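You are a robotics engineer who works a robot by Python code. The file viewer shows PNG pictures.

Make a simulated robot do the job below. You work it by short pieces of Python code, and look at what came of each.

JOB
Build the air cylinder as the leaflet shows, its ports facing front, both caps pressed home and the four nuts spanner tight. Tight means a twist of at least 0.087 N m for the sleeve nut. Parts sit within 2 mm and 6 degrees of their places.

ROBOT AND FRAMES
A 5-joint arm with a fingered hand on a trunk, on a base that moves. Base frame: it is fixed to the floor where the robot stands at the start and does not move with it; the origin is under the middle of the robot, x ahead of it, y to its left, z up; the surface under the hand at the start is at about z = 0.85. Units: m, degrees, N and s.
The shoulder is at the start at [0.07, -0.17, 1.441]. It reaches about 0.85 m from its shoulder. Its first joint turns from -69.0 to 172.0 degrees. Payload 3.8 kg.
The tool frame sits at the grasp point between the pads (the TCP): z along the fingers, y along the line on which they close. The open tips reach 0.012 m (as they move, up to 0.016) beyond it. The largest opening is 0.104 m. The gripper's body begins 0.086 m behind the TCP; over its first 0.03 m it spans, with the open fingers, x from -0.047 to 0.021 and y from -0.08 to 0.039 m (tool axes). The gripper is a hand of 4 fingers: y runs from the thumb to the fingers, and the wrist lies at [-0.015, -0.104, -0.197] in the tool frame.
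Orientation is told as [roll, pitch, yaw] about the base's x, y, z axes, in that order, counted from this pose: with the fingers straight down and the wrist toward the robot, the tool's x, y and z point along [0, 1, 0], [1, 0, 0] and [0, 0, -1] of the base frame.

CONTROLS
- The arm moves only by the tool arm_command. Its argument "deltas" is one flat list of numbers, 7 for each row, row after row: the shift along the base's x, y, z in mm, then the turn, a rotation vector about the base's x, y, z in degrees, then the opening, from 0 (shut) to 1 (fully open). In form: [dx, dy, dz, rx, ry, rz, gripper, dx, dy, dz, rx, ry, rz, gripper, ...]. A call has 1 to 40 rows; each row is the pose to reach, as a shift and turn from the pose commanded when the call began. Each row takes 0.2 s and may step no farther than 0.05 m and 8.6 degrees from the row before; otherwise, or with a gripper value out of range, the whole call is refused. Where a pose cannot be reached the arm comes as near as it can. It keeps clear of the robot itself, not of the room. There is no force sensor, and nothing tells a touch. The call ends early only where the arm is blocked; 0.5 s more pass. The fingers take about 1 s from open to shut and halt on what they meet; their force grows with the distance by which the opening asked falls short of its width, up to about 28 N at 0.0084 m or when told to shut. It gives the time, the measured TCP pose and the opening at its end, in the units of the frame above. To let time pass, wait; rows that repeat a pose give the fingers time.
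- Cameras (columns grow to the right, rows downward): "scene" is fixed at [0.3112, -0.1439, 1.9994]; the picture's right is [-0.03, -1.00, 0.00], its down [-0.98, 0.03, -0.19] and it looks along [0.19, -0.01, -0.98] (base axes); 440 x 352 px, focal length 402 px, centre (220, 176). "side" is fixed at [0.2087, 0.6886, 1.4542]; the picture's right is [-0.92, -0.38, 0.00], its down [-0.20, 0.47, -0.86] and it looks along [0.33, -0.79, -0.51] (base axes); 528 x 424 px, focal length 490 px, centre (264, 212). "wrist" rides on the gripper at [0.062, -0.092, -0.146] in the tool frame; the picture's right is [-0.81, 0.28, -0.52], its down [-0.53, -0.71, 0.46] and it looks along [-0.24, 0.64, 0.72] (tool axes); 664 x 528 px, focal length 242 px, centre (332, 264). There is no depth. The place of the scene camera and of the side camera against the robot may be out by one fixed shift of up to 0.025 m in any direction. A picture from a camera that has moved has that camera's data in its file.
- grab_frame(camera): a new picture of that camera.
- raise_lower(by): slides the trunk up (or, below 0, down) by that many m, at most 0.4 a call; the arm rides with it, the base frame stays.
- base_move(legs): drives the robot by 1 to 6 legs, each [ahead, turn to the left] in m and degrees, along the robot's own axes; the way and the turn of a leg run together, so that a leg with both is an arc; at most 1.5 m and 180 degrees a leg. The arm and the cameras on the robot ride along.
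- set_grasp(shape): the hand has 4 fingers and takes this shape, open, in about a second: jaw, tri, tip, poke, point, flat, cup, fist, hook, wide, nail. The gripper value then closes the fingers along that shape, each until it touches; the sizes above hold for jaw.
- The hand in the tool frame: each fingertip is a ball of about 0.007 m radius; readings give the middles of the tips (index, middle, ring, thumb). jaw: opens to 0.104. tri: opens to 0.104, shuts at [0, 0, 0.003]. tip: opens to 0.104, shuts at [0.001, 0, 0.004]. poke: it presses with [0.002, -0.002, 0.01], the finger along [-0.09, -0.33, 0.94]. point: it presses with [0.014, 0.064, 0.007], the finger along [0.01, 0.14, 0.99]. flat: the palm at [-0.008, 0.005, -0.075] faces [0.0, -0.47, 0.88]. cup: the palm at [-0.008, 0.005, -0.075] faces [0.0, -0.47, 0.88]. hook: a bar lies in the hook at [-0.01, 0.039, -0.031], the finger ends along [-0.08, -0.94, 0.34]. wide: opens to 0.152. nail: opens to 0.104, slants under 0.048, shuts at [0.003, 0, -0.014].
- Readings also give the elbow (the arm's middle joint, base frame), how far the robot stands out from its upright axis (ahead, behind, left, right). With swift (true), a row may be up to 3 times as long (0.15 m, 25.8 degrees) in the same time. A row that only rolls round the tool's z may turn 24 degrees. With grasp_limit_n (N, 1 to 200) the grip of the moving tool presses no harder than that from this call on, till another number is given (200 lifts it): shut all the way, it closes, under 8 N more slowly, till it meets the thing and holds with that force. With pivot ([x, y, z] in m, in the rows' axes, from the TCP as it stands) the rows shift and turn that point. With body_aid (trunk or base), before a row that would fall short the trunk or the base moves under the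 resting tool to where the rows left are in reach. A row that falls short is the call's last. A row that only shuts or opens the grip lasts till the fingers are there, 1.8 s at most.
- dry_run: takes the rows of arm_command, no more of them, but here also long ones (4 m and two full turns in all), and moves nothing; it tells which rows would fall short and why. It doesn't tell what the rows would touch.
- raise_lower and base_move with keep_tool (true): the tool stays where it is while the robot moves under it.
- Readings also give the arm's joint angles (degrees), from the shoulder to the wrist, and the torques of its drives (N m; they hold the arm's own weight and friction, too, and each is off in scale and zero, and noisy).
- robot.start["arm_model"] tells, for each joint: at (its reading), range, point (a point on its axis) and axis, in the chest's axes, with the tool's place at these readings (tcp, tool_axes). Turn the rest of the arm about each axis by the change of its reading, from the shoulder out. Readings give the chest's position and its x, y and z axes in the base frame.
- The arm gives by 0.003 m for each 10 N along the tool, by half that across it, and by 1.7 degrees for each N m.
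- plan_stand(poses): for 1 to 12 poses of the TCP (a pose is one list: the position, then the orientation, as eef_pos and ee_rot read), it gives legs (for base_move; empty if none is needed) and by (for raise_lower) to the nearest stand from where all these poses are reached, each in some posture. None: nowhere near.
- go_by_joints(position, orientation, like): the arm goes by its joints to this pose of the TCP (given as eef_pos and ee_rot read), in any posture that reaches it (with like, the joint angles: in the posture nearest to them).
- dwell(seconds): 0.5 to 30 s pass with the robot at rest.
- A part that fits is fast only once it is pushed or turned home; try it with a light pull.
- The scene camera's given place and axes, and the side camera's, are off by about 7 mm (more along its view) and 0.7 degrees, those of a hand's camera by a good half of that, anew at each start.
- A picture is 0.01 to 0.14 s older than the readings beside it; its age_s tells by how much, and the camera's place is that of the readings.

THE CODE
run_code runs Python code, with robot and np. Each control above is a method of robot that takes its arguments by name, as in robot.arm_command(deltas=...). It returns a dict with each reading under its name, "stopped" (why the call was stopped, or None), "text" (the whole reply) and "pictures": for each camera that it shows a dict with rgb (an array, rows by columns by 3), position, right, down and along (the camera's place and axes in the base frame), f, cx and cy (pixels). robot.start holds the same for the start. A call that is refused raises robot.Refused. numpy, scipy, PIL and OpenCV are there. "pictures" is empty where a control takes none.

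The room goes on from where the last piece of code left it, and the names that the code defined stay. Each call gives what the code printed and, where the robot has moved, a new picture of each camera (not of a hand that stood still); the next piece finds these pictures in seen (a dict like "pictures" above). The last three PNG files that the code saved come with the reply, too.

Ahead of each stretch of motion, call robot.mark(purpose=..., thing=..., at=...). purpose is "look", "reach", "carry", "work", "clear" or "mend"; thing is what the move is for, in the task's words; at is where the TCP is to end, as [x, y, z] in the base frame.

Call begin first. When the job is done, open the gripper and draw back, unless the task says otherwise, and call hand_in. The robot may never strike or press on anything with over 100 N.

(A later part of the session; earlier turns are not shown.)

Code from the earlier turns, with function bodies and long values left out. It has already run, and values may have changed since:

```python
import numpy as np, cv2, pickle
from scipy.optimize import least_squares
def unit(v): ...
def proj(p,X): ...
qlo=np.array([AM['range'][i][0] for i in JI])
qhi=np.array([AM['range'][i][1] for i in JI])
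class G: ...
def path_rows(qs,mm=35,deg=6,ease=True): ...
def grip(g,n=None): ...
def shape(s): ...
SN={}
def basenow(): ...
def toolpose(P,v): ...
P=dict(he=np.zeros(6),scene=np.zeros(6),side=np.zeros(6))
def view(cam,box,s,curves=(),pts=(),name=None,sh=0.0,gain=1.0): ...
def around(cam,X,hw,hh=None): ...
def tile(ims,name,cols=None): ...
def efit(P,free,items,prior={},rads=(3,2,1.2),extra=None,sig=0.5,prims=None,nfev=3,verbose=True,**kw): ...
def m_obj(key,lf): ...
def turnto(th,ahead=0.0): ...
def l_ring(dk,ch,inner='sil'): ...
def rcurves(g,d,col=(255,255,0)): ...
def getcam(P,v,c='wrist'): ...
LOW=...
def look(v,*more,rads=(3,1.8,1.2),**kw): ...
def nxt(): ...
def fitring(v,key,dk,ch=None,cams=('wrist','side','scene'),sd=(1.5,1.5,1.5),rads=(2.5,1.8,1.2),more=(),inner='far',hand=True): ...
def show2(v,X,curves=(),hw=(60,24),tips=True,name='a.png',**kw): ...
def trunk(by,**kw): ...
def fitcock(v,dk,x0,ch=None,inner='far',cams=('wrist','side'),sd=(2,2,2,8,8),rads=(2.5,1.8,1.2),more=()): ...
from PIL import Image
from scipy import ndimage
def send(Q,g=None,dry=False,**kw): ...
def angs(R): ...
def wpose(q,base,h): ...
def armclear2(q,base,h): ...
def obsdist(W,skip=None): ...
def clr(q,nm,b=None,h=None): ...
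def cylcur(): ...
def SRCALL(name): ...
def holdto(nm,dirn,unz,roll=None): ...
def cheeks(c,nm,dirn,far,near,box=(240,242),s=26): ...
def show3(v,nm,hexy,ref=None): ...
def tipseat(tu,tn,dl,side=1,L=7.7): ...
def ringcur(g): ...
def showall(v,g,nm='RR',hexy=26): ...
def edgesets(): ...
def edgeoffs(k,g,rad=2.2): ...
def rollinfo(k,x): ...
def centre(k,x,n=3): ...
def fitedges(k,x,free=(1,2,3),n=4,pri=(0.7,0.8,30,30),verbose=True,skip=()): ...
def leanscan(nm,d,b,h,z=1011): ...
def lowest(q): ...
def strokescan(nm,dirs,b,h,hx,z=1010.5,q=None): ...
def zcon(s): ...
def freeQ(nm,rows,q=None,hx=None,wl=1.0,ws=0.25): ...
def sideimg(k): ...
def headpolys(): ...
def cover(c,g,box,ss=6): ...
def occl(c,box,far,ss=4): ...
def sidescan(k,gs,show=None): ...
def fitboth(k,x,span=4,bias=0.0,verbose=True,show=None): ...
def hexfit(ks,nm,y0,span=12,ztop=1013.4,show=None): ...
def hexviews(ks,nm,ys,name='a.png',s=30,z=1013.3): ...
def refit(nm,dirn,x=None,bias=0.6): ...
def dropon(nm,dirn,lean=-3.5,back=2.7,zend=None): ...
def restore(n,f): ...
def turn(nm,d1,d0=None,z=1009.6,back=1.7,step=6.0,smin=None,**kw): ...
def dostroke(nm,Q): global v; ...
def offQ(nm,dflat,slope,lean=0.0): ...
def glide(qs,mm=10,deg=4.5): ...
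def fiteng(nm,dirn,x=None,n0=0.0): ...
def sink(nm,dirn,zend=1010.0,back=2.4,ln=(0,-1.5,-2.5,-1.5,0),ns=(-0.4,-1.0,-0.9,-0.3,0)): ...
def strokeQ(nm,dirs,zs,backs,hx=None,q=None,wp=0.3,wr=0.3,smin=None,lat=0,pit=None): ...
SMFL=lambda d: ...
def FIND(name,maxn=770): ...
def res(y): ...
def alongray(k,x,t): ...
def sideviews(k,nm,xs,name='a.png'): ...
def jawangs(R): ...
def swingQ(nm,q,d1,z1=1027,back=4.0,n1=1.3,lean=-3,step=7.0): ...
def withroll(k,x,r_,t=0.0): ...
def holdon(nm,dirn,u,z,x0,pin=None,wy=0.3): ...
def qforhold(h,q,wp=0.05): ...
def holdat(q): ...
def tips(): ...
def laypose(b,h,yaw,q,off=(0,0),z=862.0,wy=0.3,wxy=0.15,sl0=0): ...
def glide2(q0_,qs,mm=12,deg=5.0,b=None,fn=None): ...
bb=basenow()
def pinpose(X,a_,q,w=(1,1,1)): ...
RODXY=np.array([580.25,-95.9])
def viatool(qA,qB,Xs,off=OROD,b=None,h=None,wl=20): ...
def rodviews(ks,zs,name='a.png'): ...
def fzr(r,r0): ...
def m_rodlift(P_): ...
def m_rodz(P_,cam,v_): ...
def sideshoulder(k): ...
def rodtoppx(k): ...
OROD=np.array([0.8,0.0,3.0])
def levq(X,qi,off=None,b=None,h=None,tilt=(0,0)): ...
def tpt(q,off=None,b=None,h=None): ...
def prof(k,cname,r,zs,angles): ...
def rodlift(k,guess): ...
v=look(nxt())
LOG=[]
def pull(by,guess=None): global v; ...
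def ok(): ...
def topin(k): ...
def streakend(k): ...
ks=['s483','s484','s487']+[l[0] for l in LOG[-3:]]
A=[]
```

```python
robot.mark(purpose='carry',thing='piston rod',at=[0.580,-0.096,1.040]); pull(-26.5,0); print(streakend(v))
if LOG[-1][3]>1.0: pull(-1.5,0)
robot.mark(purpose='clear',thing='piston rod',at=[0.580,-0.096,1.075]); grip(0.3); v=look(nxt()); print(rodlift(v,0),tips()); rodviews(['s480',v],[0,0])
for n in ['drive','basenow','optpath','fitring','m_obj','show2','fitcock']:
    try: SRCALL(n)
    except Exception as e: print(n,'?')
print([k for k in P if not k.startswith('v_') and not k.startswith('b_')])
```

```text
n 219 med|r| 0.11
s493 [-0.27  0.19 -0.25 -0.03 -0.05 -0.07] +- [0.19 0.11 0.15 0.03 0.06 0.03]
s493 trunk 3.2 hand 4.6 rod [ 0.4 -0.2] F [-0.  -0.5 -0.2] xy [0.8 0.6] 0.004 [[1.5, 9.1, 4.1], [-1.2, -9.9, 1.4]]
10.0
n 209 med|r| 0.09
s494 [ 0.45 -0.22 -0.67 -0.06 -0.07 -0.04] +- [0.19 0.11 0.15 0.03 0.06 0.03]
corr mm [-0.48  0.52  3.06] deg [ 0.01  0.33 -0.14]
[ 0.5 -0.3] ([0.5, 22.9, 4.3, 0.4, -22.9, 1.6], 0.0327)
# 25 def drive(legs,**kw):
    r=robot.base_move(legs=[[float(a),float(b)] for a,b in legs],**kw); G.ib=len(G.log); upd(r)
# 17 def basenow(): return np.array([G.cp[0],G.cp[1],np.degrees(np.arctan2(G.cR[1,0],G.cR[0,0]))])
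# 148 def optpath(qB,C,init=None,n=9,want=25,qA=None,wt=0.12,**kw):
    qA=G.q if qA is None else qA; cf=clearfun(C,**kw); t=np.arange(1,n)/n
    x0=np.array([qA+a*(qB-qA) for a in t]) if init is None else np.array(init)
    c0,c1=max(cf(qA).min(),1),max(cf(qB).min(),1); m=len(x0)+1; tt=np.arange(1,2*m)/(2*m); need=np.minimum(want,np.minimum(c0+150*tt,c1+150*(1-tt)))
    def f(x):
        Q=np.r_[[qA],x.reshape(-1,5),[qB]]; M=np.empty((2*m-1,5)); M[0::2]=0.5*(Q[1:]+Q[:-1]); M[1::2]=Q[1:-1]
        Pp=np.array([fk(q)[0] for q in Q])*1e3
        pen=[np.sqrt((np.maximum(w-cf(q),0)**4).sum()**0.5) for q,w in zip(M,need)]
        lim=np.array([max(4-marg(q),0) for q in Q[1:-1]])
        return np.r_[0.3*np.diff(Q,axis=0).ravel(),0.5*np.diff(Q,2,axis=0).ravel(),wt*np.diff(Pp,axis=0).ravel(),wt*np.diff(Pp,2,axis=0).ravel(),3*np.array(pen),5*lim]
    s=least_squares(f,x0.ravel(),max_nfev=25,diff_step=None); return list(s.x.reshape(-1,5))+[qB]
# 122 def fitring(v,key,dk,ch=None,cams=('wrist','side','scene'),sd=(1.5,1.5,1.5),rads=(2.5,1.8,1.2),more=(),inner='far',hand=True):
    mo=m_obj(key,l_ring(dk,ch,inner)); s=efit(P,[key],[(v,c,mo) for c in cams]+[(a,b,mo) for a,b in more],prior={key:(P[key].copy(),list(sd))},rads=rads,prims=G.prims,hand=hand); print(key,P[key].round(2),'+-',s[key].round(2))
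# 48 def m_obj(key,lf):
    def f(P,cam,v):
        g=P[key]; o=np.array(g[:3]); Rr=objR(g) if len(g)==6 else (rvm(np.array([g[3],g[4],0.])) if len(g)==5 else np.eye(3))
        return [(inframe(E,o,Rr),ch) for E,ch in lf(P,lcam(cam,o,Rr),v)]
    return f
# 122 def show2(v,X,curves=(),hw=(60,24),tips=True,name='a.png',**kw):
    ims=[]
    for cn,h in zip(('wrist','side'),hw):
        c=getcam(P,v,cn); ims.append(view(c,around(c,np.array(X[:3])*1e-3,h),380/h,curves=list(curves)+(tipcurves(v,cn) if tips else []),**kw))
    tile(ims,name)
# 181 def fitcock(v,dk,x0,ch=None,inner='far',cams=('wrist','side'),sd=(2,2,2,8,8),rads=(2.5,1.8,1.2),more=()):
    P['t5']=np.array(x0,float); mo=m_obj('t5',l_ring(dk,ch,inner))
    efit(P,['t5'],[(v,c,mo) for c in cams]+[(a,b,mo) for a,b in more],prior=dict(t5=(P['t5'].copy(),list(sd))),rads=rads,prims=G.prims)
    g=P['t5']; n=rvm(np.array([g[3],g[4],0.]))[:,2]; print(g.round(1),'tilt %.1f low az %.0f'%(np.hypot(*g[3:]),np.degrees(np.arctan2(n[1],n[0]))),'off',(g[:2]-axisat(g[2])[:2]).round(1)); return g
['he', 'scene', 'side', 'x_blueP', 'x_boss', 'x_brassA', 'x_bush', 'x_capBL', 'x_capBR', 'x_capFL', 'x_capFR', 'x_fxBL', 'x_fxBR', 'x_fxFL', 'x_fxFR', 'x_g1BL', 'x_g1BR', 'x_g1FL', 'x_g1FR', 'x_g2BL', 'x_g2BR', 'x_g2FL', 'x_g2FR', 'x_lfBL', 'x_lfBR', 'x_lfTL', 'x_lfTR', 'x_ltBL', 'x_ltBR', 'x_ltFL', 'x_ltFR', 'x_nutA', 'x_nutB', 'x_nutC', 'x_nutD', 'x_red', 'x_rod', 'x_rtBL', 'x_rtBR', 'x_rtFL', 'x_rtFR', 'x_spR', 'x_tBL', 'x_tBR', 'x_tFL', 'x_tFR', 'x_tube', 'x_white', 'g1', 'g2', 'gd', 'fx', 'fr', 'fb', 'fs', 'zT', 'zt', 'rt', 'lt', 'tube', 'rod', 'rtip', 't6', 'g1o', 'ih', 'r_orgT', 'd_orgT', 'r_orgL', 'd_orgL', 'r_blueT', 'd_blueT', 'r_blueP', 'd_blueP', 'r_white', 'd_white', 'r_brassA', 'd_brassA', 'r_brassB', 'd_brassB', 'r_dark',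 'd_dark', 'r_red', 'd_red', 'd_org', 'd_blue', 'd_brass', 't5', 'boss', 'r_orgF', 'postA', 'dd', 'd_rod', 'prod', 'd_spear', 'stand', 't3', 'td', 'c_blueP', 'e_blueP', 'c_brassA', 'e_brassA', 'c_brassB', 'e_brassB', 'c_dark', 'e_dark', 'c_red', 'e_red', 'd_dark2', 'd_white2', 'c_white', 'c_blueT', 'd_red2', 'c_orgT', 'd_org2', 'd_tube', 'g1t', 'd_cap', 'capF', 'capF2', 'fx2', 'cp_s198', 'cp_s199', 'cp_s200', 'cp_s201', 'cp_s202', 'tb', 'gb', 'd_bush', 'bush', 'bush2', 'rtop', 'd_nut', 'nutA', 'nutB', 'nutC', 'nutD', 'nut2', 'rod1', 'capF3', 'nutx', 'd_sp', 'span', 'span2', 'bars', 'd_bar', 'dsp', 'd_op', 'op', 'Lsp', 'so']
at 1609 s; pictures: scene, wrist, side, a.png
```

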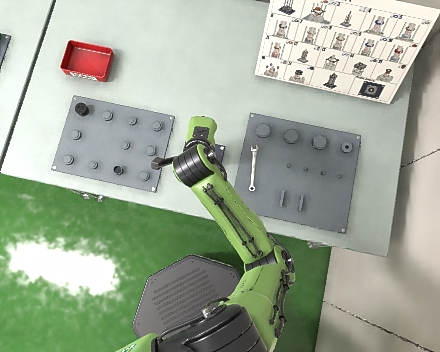

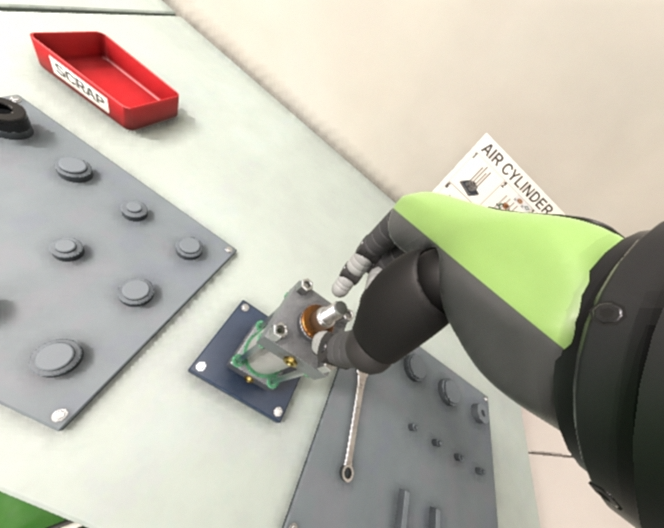

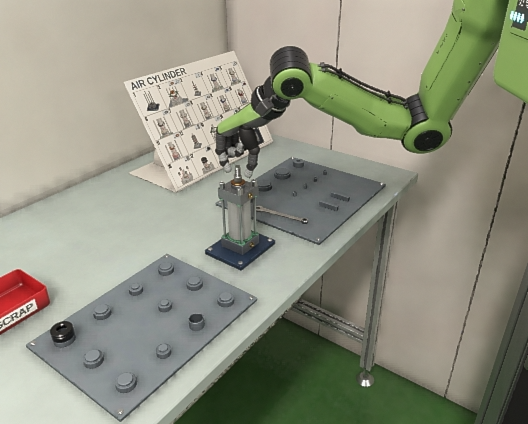

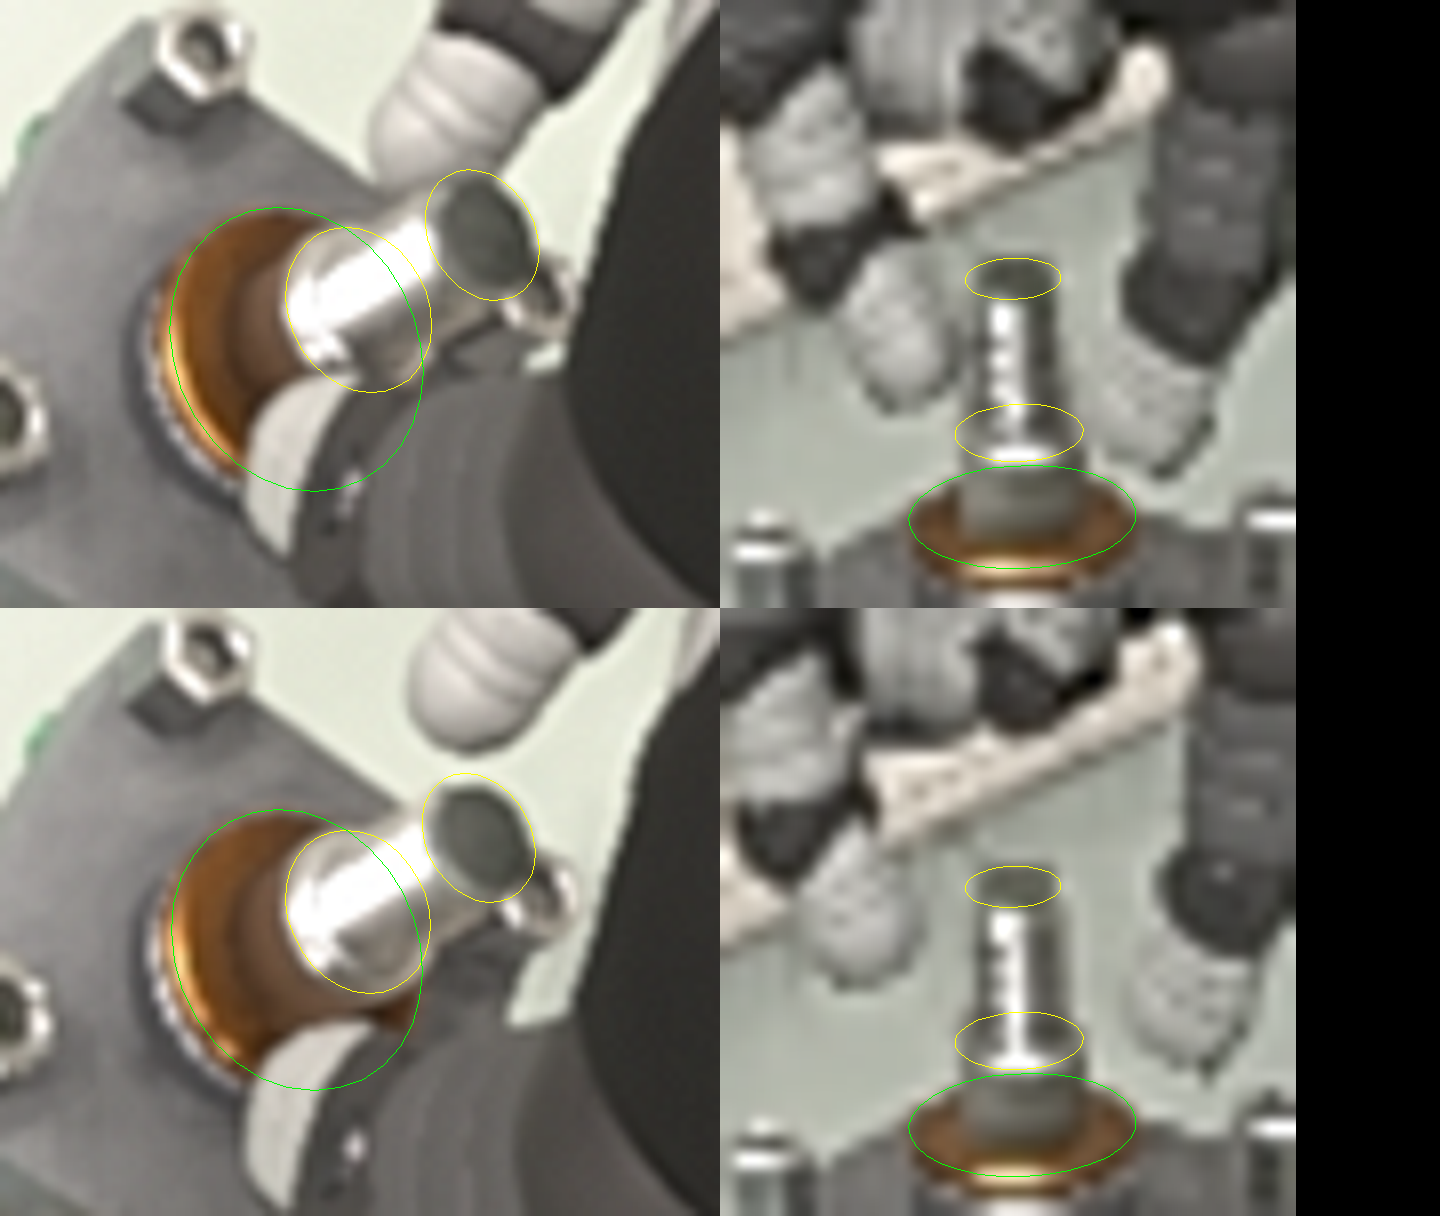

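```python
XB=np.array([736,259,880.]); A=[]; VS=[]
for k in SN:
    if 'wrist' not in SN[k] or ('v_'+k) not in P: continue
    try: c=getcam(P,k)
    except Exception: continue
    d=XB*1e-3-c['position']; dep=d@c['along']
    if dep<0.05: continue
    u=proj(c,XB*1e-3).ravel()
    if 30<u[0]<330 and 30<u[1]<500: VS.append((np.linalg.norm(d),k,u))
VS.sort(key=lambda t:t[0]); print([(k,round(d*1e3),u.round().tolist()) for d,k,u in VS[:14]])
for d,k,u in VS[:4]+[t for t in VS if t[1] in ('s445','s446','s459')]:
    c=getcam(P,k); h=int(242*0.032/d*1.3)+3; A.append(view(c,around(c,XB*1e-3,h),215/h,sh=0.5,gain=2.0))
c=getcam(P,v,'side'); A.append(view(c,around(c,XB*1e-3,22),215/22,sh=0.5,gain=2.0))
tile(A,'a.png',cols=4); print(P['x_boss'],P['boss'],P['d_bush'],P['d_cap'])
```

```text
[('s82', 188, [292.0, 220.0]), ('s81', 189, [291.0, 221.0]), ('s149', 223, [225.0, 145.0]), ('s150', 223, [226.0, 144.0]), ('s212', 278, [299.0, 134.0]), ('s211', 278, [299.0, 134.0]), ('s148', 285, [209.0, 215.0]), ('s210', 292, [270.0, 154.0]), ('s102', 299, [325.0, 245.0]), ('s151', 302, [206.0, 228.0]), ('s67', 310, [242.0, 80.0]), ('s66', 311, [241.0, 83.0]), ('s147', 318, [203.0, 237.0]), ('s83', 352, [235.0, 305.0])]
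[578.0842 -95.1881 897.937 ] [580.1047 -95.9599 899.8275   5.1915] [13.8  3.  10.9 19.6  8.5] [28.9499 21.8731 13.996  11.4898  7.8155  3.4686]
at 1609 s; pictures: a.png
```

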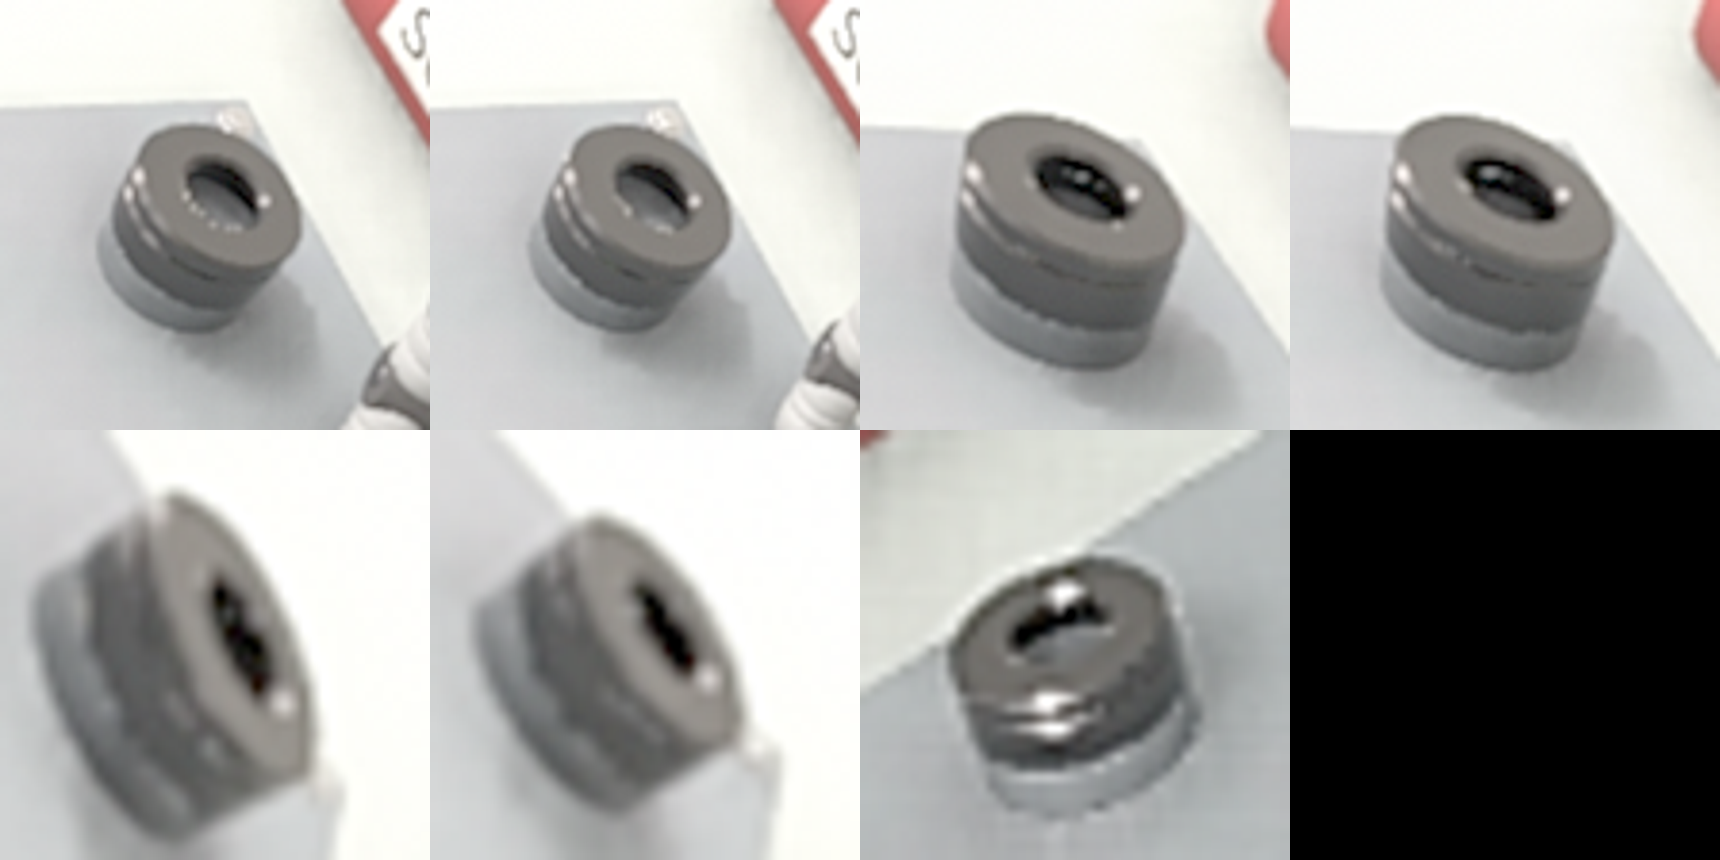

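```python
P['d_blk']=np.array([17.0,8.5,13.5]); P['blk']=np.array([736,259,874.5]); mo=m_obj('blk',l_ring('d_blk',None,'far'))
KS=[(k,'wrist',mo) for k in ('s82','s149','s212','s210','s102','s148','s445','s446')]+[(v,'side',mo)]
def topcentre(k,cn='wrist'):
    c=getcam(P,k,cn); u=proj(c,np.array([736,259,880])*1e-3).ravel(); h=int(c['f']*0.03/np.linalg.norm(XB*1e-3-c['position'])); x0,y0=int(u[0]-h),int(u[1]-h); I=c['rgb'][y0:y0+2*h,x0:x0+2*h].astype(float); m=I.mean(2)<0.5*np.median(I.mean(2)); yy,xx=np.nonzero(m); return c,np.array([xx.mean()+x0+0.5,yy.mean()+y0+0.5])
obs=[topcentre(k) for k in ('s82','s149','s212','s445')]+[topcentre(v,'side')]
s=least_squares(lambda X:np.concatenate([proj(c,X*1e-3).ravel()-u for c,u in obs]),XB); print(s.x.round(1),s.fun.round(1)); P['blk']=s.x.copy()
for rads in ((4,3,2),(2,1.5,1.0)):
    s=efit(P,['blk','d_blk'],KS,prior={'blk':(P['blk'].copy(),[3,3,3]),'d_blk':(P['d_blk'].copy(),[2,2,3])},rads=rads); print(P['blk'].round(2),P['d_blk'].round(2),s)
g=np.r_[P['blk'],0,0]; A=[]
for k,cn in (('s82','wrist'),('s149','wrist'),('s212','wrist'),(v,'side')):
    c=getcam(P,k,cn); d=np.linalg.norm(XB*1e-3-c['position']); h=int(c['f']*0.03/d*1.2)+2; A.append(view(c,around(c,P['blk']*1e-3,h),215/h,sh=0.5,gain=2.0,curves=rcurves(g,P['d_blk'],(0,255,255))))
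tile(A,'a.png',cols=4)
```

```text
[738.4 258.9 870. ] [-0.4  0.9  0.2 -0.1  0.9 -1.3  0.7  0.1  0.7  1.8]
n 319 med|r| 0.37
[737.87 260.39 869.22] [17.32 13.04 21.29] {'blk': array([0.1437, 0.1095, 0.1548]), 'd_blk': array([0.0917, 0.1966, 0.2705])}
n 367 med|r| 0.18
[738.29 260.72 870.75] [17.36 16.83 25.27] {'blk': array([0.1154, 0.0862, 0.1153]), 'd_blk': array([0.073 , 0.1182, 0.1903])}
at 1609 s; pictures: a.png
```

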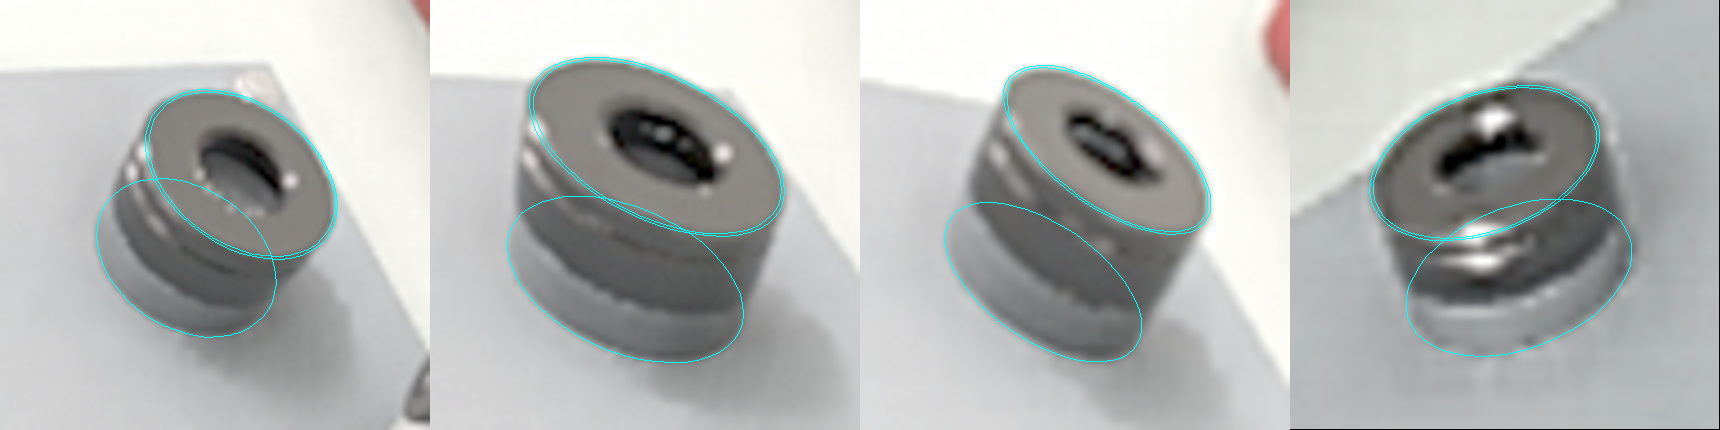

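```python
P['d_blk']=np.array([17.4,8.7,17.0]); P['blk']=np.array([738.3,260.7,875.0])
s=efit(P,['blk','d_blk'],KS,prior={'blk':(P['blk'].copy(),[1,1,1]),'d_blk':(P['d_blk'].copy(),[0.5,0.7,1])},rads=(1.2,1.0,0.8)); print(P['blk'].round(2),P['d_blk'].round(2),s)
g=np.r_[P['blk'],0,0]; A=[]
for k,cn in (('s82','wrist'),('s149','wrist'),('s212','wrist'),(v,'side')):
    c=getcam(P,k,cn); d=np.linalg.norm(XB*1e-3-c['position']); h=int(c['f']*0.03/d*1.2)+2; A.append(view(c,around(c,P['blk']*1e-3,h),215/h,sh=0.5,gain=2.0,curves=rcurves(g,P['d_blk'],(0,255,255))))
tile(A,'a.png',cols=4)
print(G.h,G.hc,G.q.round(),basenow(),LOW)
def trylev(X,b,h,qis):
    best=None
    for qi in qis:
        def f(q): p,R=wpose(q,b,h); return np.r_[p+R@[0,1,3.5]-X,100*R[:2,2]]
        s=least_squares(f,np.array(qi,float),bounds=(qlo+2,qhi-2),max_nfev=40)
        if best is None or s.cost<best.cost-1e-3: best=s
    return best.x,np.sqrt(2*best.cost)
for th in (32,36,40,44):
    b=np.array([bb[0],bb[1],th])
    for h in (1.34,1.31,1.28):
        q,e=trylev(np.r_[P['blk'][:2],876],b,h,[[50,3,45,-58,3]]); print(th,h,q.round(),'e%.0f'%e,armclear2(q,b,h),end=' | ')
    print()
    for h in (1.48,1.43):
        q,e=trylev(np.r_[RODXY,1012],b,h,[[-5,30,115,-85,50]]); q2,e2=trylev(np.r_[RODXY,1065],b,h,[q]); print('     cyl',h,q.round(),'e%.0f'%e,'ps%.0f'%angs(wpose(q,b,h)[1])[0],q2.round(),'e%.0f'%e2,end=' | ')
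    print()
```

```text
n 347 med|r| 0.18
[738.11 260.47 876.05] [17.43  8.04 14.96] {'blk': array([0.113 , 0.0868, 0.1115]), 'd_blk': array([0.0719, 0.102 , 0.1815])}
1.4329980827470876 1.4329980827470876 [  2.  23. 119. -91.  40.] [ 0.0323 -0.0274 26.0651] {'postA': (530.5, 75.4, 15.5, 871), 'postB': (np.float64(679.8547302621631), np.float64(35.47676367703056), 15.5, 871), 'postC': (np.float64(623.5859977737616), np.float64(129.0932513564785), 12, 871), 'postD': (np.float64(566.6607056541462), np.float64(222.66725574510906), 12, 871), 'cup': (np.float64(548.724476151879), np.float64(148.4723665423504), 14, 877), 'bush': (np.float64(638.5502990509442), np.float64(105.37078582299061), 15.5, 882), 'black': (np.float64(735.7267117377252), np.float64(258.6577479280915), 19, 888), 'orgT': (np.float64(582.2426263450378), np.float64(120.4804851083205), 19, np.float64(865.3074328239127)), 'blueP': (606, 56.5, 15.5, 872), 'brassA': (662.6, 279.9, 15.5, 872), 'brassB': (586.6, 298.6, 15.5, 872), 'dark': (719, 186, 15.5, 873), 'red': (700.3, 111.7, 12, 871), 'g1post': (657.4, -280, 23.5, 869.5), 'g2post': (636.7, -362.3, 23.5, 873), 'tubepost': (616, -445, 23.5, 873), 'spanner': (605, -252, 12, 864)}
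32 1.34 [ 59.  -2.  11. -31.  -1.] e5 (112, 'wrist', 'table') | 32 1.31 [ 57.  -2.  23. -43.  -2.] e0 (113, 'wrist', 'table') | 32 1.28 [ 54.  -2.  36. -52.  -2.] e0 (113, 'wrist', 'table') | 
     cyl 1.48 [ -8.  28. 112. -77.  51.] e0 ps-8 [ -5.  30. 120. -91.  56.] e0 |      cyl 1.43 [ -5.  30. 119. -90.  56.] e0 ps-15 [   1.   31.  125. -104.   59.] e0 | 
36 1.34 [ 55.   2.  22. -39.   2.] e0 (113, 'wrist', 'table') | 36 1.31 [ 51.   2.  36. -50.   2.] e0 (113, 'wrist', 'table') | 36 1.28 [ 50.   2.  44. -57.   2.] e0 (113, 'upper', 'cap') | 
     cyl 1.48 [-12.  33. 113. -79.  62.] e0 ps-13 [ -7.  35. 120. -96.  69.] e0 |      cyl 1.43 [ -8.  35. 120. -95.  68.] e0 ps-22 [  -1.   35.  125. -111.   72.] e0 | 
40 1.34 [ 48.   6.  35. -46.   6.] e0 (113, 'wrist', 'table') | 40 1.31 [ 46.   6.  44. -54.   7.] e0 (113, 'wrist', 'table') | 40 1.28 [ 46.   6.  51. -60.   7.] e0 (107, 'upper', 'cap') | 
     cyl 1.48 [-15.  37. 114. -84.  75.] e0 ps-20 [  -8.   37.  119. -104.   84.] e0 |      cyl 1.43 [  -8.   37.  119. -103.   83.] e0 ps-35 [  -5.   40.  126. -113.   82.] e5 | 
44 1.34 [ 44.  10.  43. -50.  12.] e0 (113, 'wrist', 'table') | 44 1.31 [ 43.  10.  50. -57.  12.] e0 (113, 'upper', 'cap') | 44 1.28 [ 43.  11.  56. -63.  13.] e0 (101, 'upper', 'cap') | 
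     cyl 1.48 [-15.  39. 113. -94.  91.] e0 ps-35 [  -8.   39.  117. -113.   98.] e3 |      cyl 1.43 [  -8.   39.  117. -113.   98.] e3 ps-50 [ -11.   45.  128. -113.   91.] e12 |
at 1609 s; pictures: a.png
```

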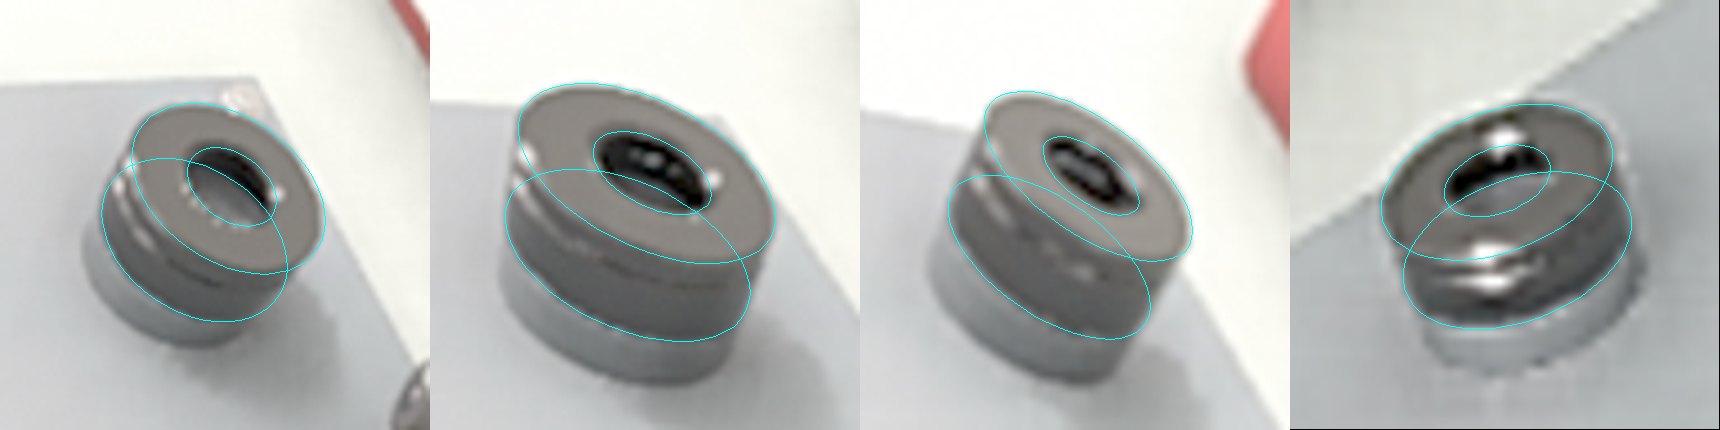

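```python
z0_=tpt(G.q)[2]; robot.mark(purpose='clear',thing='piston rod',at=[0.580,-0.096,1.075])
send(np.array([levq(np.r_[RODXY,z_],G.q) for z_ in (z0_+5,z0_+17,z0_+30,z0_+35)]),0.3); shape('tri')
robot.mark(purpose='reach',thing='black cap',at=[0.738,0.260,0.885]); turnto(36); v=look(nxt(),rads=(8,5,3,1.8,1.2)); bb=basenow(); print(bb,tpt(G.q).round())
OROD=np.array([0,0.3,3.6]); BXY=P['blk'][:2].copy(); hP=1.31; ZG=879.0
qP=levq(np.r_[BXY,ZG],[51,2,36,-50,2.],h=hP); print(qP.round(1),tpt(qP).round(),angs(wpose(qP,bb,G.h)[1]).round(1))
X0=tpt(G.q); X1=tpt(qP); W=viatool(G.q,qP,[X0+t*(X1-X0)+[0,0,dz] for t,dz in ((0.25,12),(0.5,14),(0.75,8))],wl=5); Q=path_rows(W,mm=35,deg=7)
cl=[(int(clr(q,None)[1]),armclear2(q,bb,G.h)[0]) for q in Q]; print(len(Q),cl,[armclear2(qP,bb,h_) for h_ in (1.37,1.31)])
assert min(min(c) for c in cl)>15
send(Q,list(np.interp(np.arange(len(Q)),[0,len(Q)-1],[1,0.56]))); trunk(hP+0.028-G.h); v=look(nxt(),rads=(8,5,3,1.8,1.2)); print(tpt(G.q).round(1),angs(wpose(G.q,bb,G.h)[1]).round(1),(np.array(G.r['fingertips'])*1e3).round(1).tolist())
fitring(v,'blk','d_blk',cams=('wrist',),sd=(2,2,0.3)); show2(v,P['blk'],rcurves(np.r_[P['blk'],0,0],P['d_blk'],(0,255,255)),hw=(60,40),gain=1.6)
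```

```text
n 228 med|r| 0.08
s495 [ 0.97  1.   -0.36 -0.08 -0.02  0.03] +- [0.22 0.14 0.12 0.02 0.05 0.02]
corr mm [1.13 1.08 3.43] deg [0.04 0.07 0.05]
[ 0.0312 -0.0279 35.9566] [ 584.   -1. 1071.]
[ 51.2   2.1  35.8 -50.    2.1] [ 738.  260. 1002.] [32.7 -0.   0. ]
11 [(86, 147), (108, 153), (133, 161), (158, 158), (185, 158), (214, 161), (239, 168), (257, 179), (274, 195), (285, 208), (289, 215)] [(169, 'upper', 'cap'), (116, 'wrist', 'table')]
n 58 med|r| 0.08
s496 [ 0.38 -1.44  0.1  -0.05 -0.01 -0.03] +- [0.4  0.18 0.46 0.09 0.09 0.06]
corr mm [0.96 0.19 4.  ] deg [ 0.2   0.13 -0.12]
[738.3 259.8 907.6] [32.5  0.   0.2] [[9.4, 36.4, 4.3], [-9.1, 36.6, 4.2], [-25.6, -6.9, -55.1], [-0.4, -36.0, 2.4]]
n 37 med|r| 0.18
blk [737.74 260.39 876.17] +- [0.2  0.11 0.28]
at 1617 s; pictures: scene, wrist, side, a.png
```

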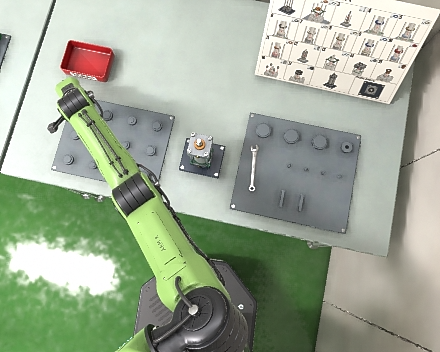

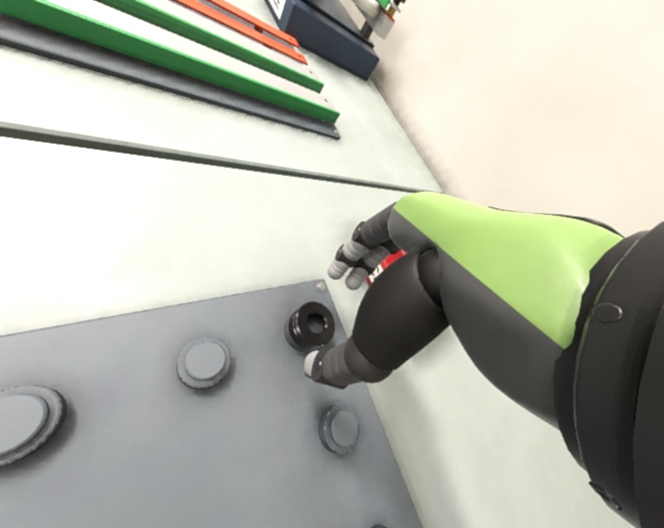

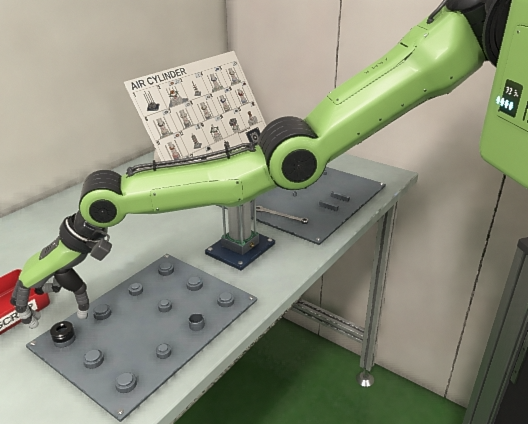

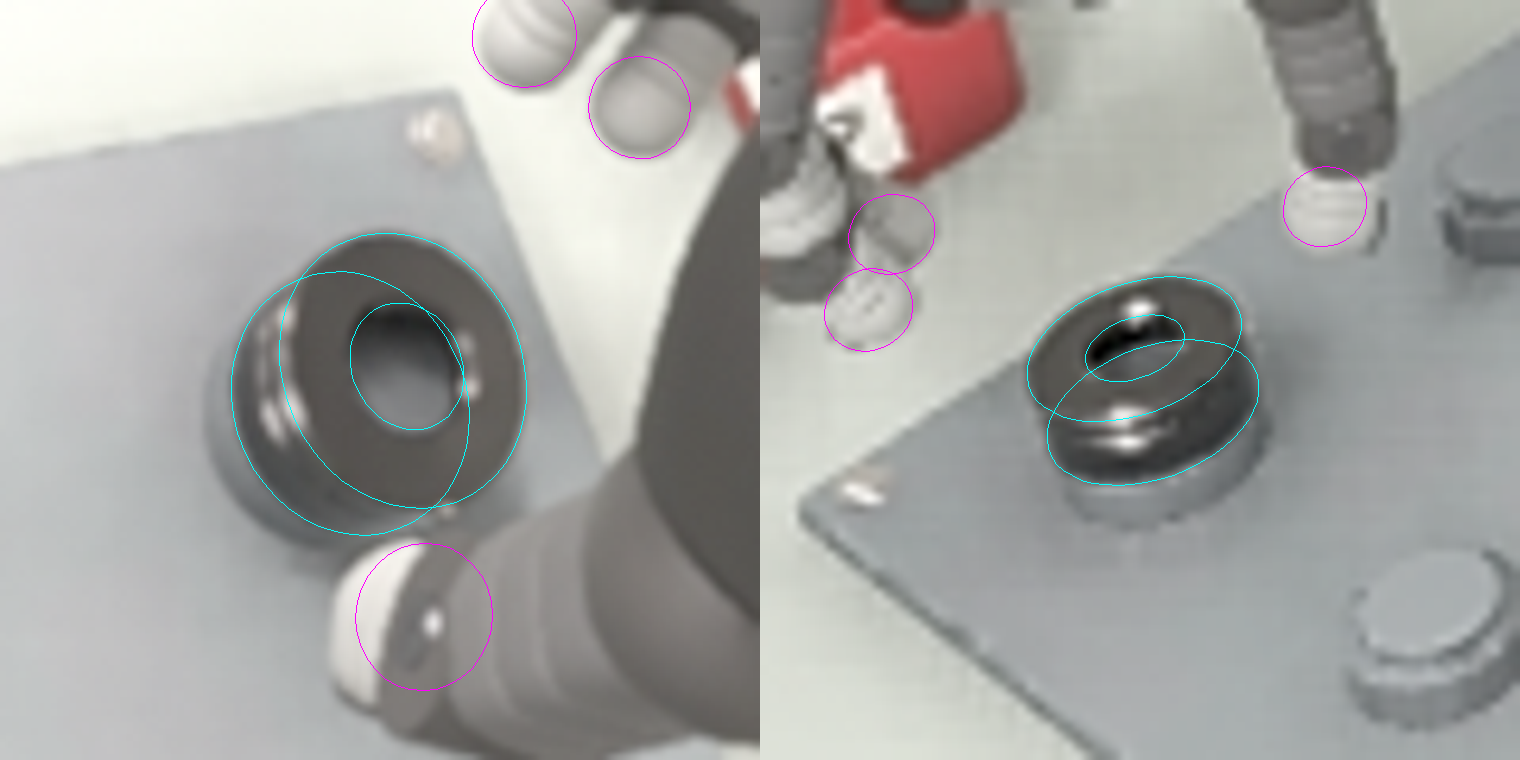

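```python
BXY=P['blk'][:2].copy(); z0_=tpt(G.q)[2]; q=levq(np.r_[BXY,z0_],G.q); print((q-G.q).round(2))
send(np.array([q]),0.46); trunk((878.6-z0_)*1e-3); grip(0.0,12); va=look(nxt()); T=np.array(G.r['fingertips'])*1e3; print(tpt(G.q).round(1),G.w,T.round(1).tolist())
g=fitcock(va,'d_blk',np.r_[P['blk'],0,0],sd=(1,1,0.5,2,2),rads=(1.8,1.2,1.0))
assert 0.026<G.w<0.037 and np.hypot(*g[3:])<3
robot.mark(purpose='carry',thing='black cap',at=[0.738,0.260,0.92]); trunk(0.03); v=look(nxt()); p,R=toolpose(P,v); pa,Ra=toolpose(P,va)
g1=fitcock(v,'d_blk',np.r_[g[:3]+(p-pa)*1e3,g[3:]],sd=(1.5,1.5,1.5,3,3),rads=(1.8,1.2,1.0)); print(G.w,'in hand',(Ra.T@(g[:3]-pa*1e3)).round(1),(R.T@(g1[:3]-p*1e3)).round(1))
show2(v,g1,rcurves(g1,P['d_blk'],(0,255,255)),hw=(50,30),gain=1.6,tips=False)
```

```text
[ 0.04 -0.07 -0.05 -0.02 -0.34]
n 34 med|r| 0.13
s497 [ 0.   -1.64 -0.29 -0.07  0.    0.04] +- [0.44 0.19 0.43 0.09 0.1  0.08]
corr mm [-0.11  0.08  2.98] deg [-0.1   0.21  0.21]
[737.3 260.5 877.6] 0.0285 [[9.1, 21.6, 4.4], [-9.1, 21.1, 3.5], [-24.3, -7.6, -61.2], [0.5, -22.3, 3.1]]
n 60 med|r| 0.14
[736.6 260.7 876.7   0.4  -0.6] tilt 0.7 low az -146 off [156.1 356.7]
n 56 med|r| 0.06
s498 [ 0.05 -1.91 -0.25 -0.05  0.   -0.05] +- [0.4  0.19 0.46 0.09 0.09 0.06]
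corr mm [ 0.02 -0.32  2.96] deg [-0.14  0.23  0.12]
n 64 med|r| 0.12
[736.2 260.  906.1  -0.4  -2.7] tilt 2.8 low az 172 off [155.8 355.9]
0.0274 in hand [ 0.6 -0.1  4.4] [ 0.6 -0.8  5. ]
at 1621 s; pictures: scene, wrist, side, a.png
```

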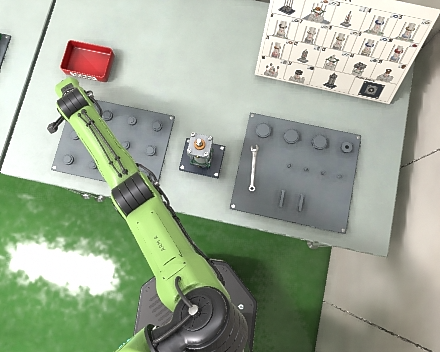

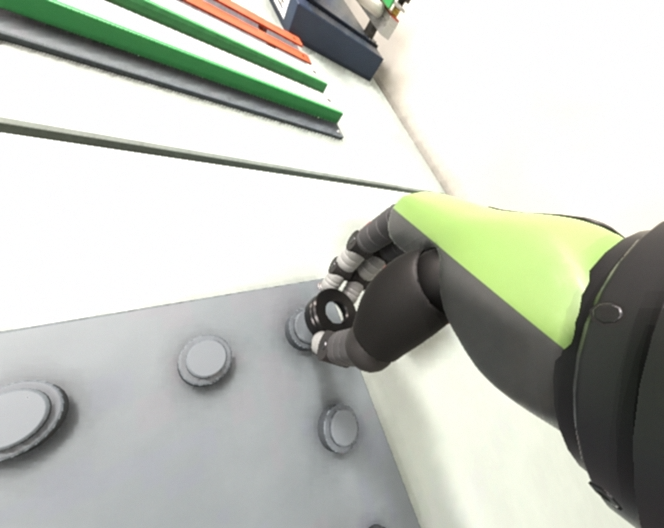

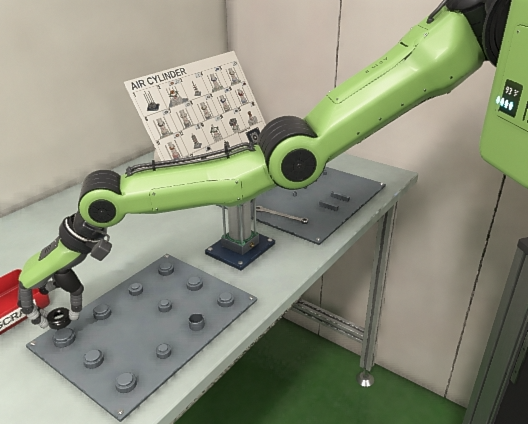

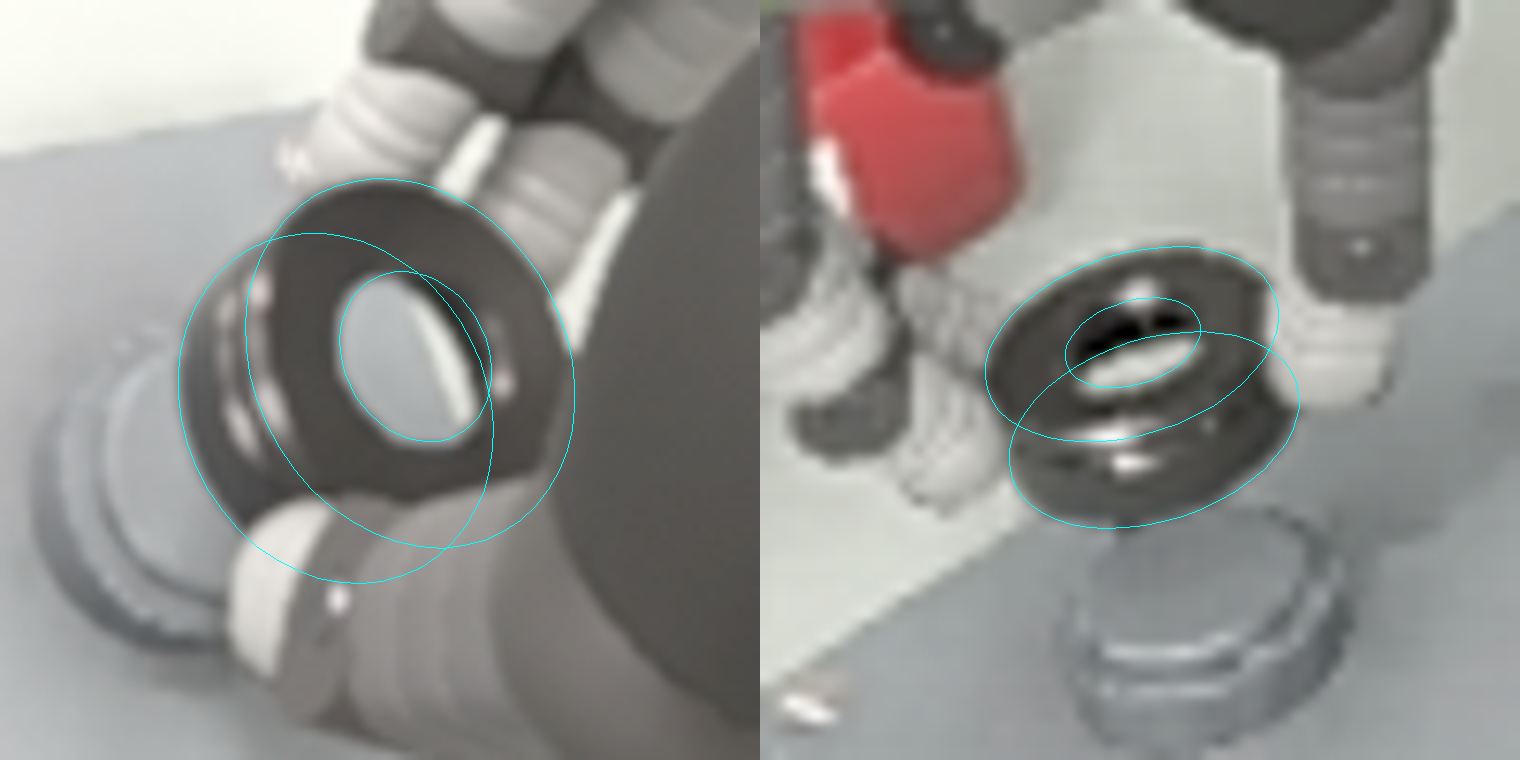

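```python
HB=np.array([0.6,-0.5,4.8]); robot.mark(purpose='carry',thing='black cap',at=[0.580,-0.096,1.065]); trunk(1.478-G.h)
G.dp=np.array([0.6,0.7,3.3])*1e-3; G.dR=np.eye(3)
qE=levq(np.r_[RODXY,1060.0],[-7,35,120,-96,69.],off=HB); print(qE.round(),angs(wpose(qE,bb,G.h)[1]).round(1))
X0=tpt(G.q,HB); X1=tpt(qE,HB); W=viatool(G.q,qE,[X0+t*(X1-X0)+[0,0,dz] for t,dz in ((0.25,12),(0.5,20),(0.75,20),(0.93,12))],off=HB,wl=15); Q=path_rows(W,mm=35,deg=7)
ring=np.array([[17.4*np.cos(a),17.4*np.sin(a),7.5] for a in np.arange(0,6.28,0.4)]+[[0,0,7.5]])+HB
cl=[(int(obsdist(wpose(q,bb,G.h)[0]+ring@wpose(q,bb,G.h)[1].T).min()),armclear2(q,bb,G.h)[0]) for q in Q]; print(len(Q),cl)
assert min(min(c) for c in cl)>=5
send(Q,0); v=look(nxt(),rads=(8,5,3,1.8,1.2)); p,R=toolpose(P,v); print(G.w)
g=fitcock(v,'d_blk',np.r_[p*1e3+R@HB,0,0],sd=(1,1,1,3,3),rads=(1.8,1.2,1.0)); print('in hand',(R.T@(g[:3]-p*1e3)).round(1),'off',(g[:2]-RODXY).round(2),angs(R).round(1))
rodcv=[(circ0(RODXY,r_,z_,32)*1e-3,(255,255,0)) for r_,z_ in ((5.8,1046.3),(7.85,1025.5),(13.9,1014))]
show2(v,np.r_[RODXY,1048],rcurves(g,P['d_blk'],(0,255,255))+rodcv,hw=(55,26),gain=1.5,tips=False)
```

```text
[ -7.  34. 120. -96.  69.] [-23.4   0.    0. ]
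14 [(331, 241), (307, 224), (274, 208), (242, 194), (210, 184), (179, 178), (149, 175), (119, 169), (91, 157), (67, 147), (36, 139), (15, 131), (9, 126), (5, 123)]
n 247 med|r| 0.12
s499 [-0.19 -0.11  0.08 -0.11 -0.02  0.11] +- [0.19 0.14 0.17 0.03 0.05 0.02]
corr mm [0.29 1.56 3.52] deg [ 0.29 -0.06 -0.  ]
0.0286
n 61 med|r| 0.20
[ 579.9  -95.  1060.7   -0.2   -0.9] tilt 1.0 low az 166 off [-0.1  0.9]
in hand [ 0.6 -0.5  4.3] off [-0.35  0.92] [-23.4  -0.1   0.3]
at 1627 s; pictures: scene, wrist, side, a.png
```

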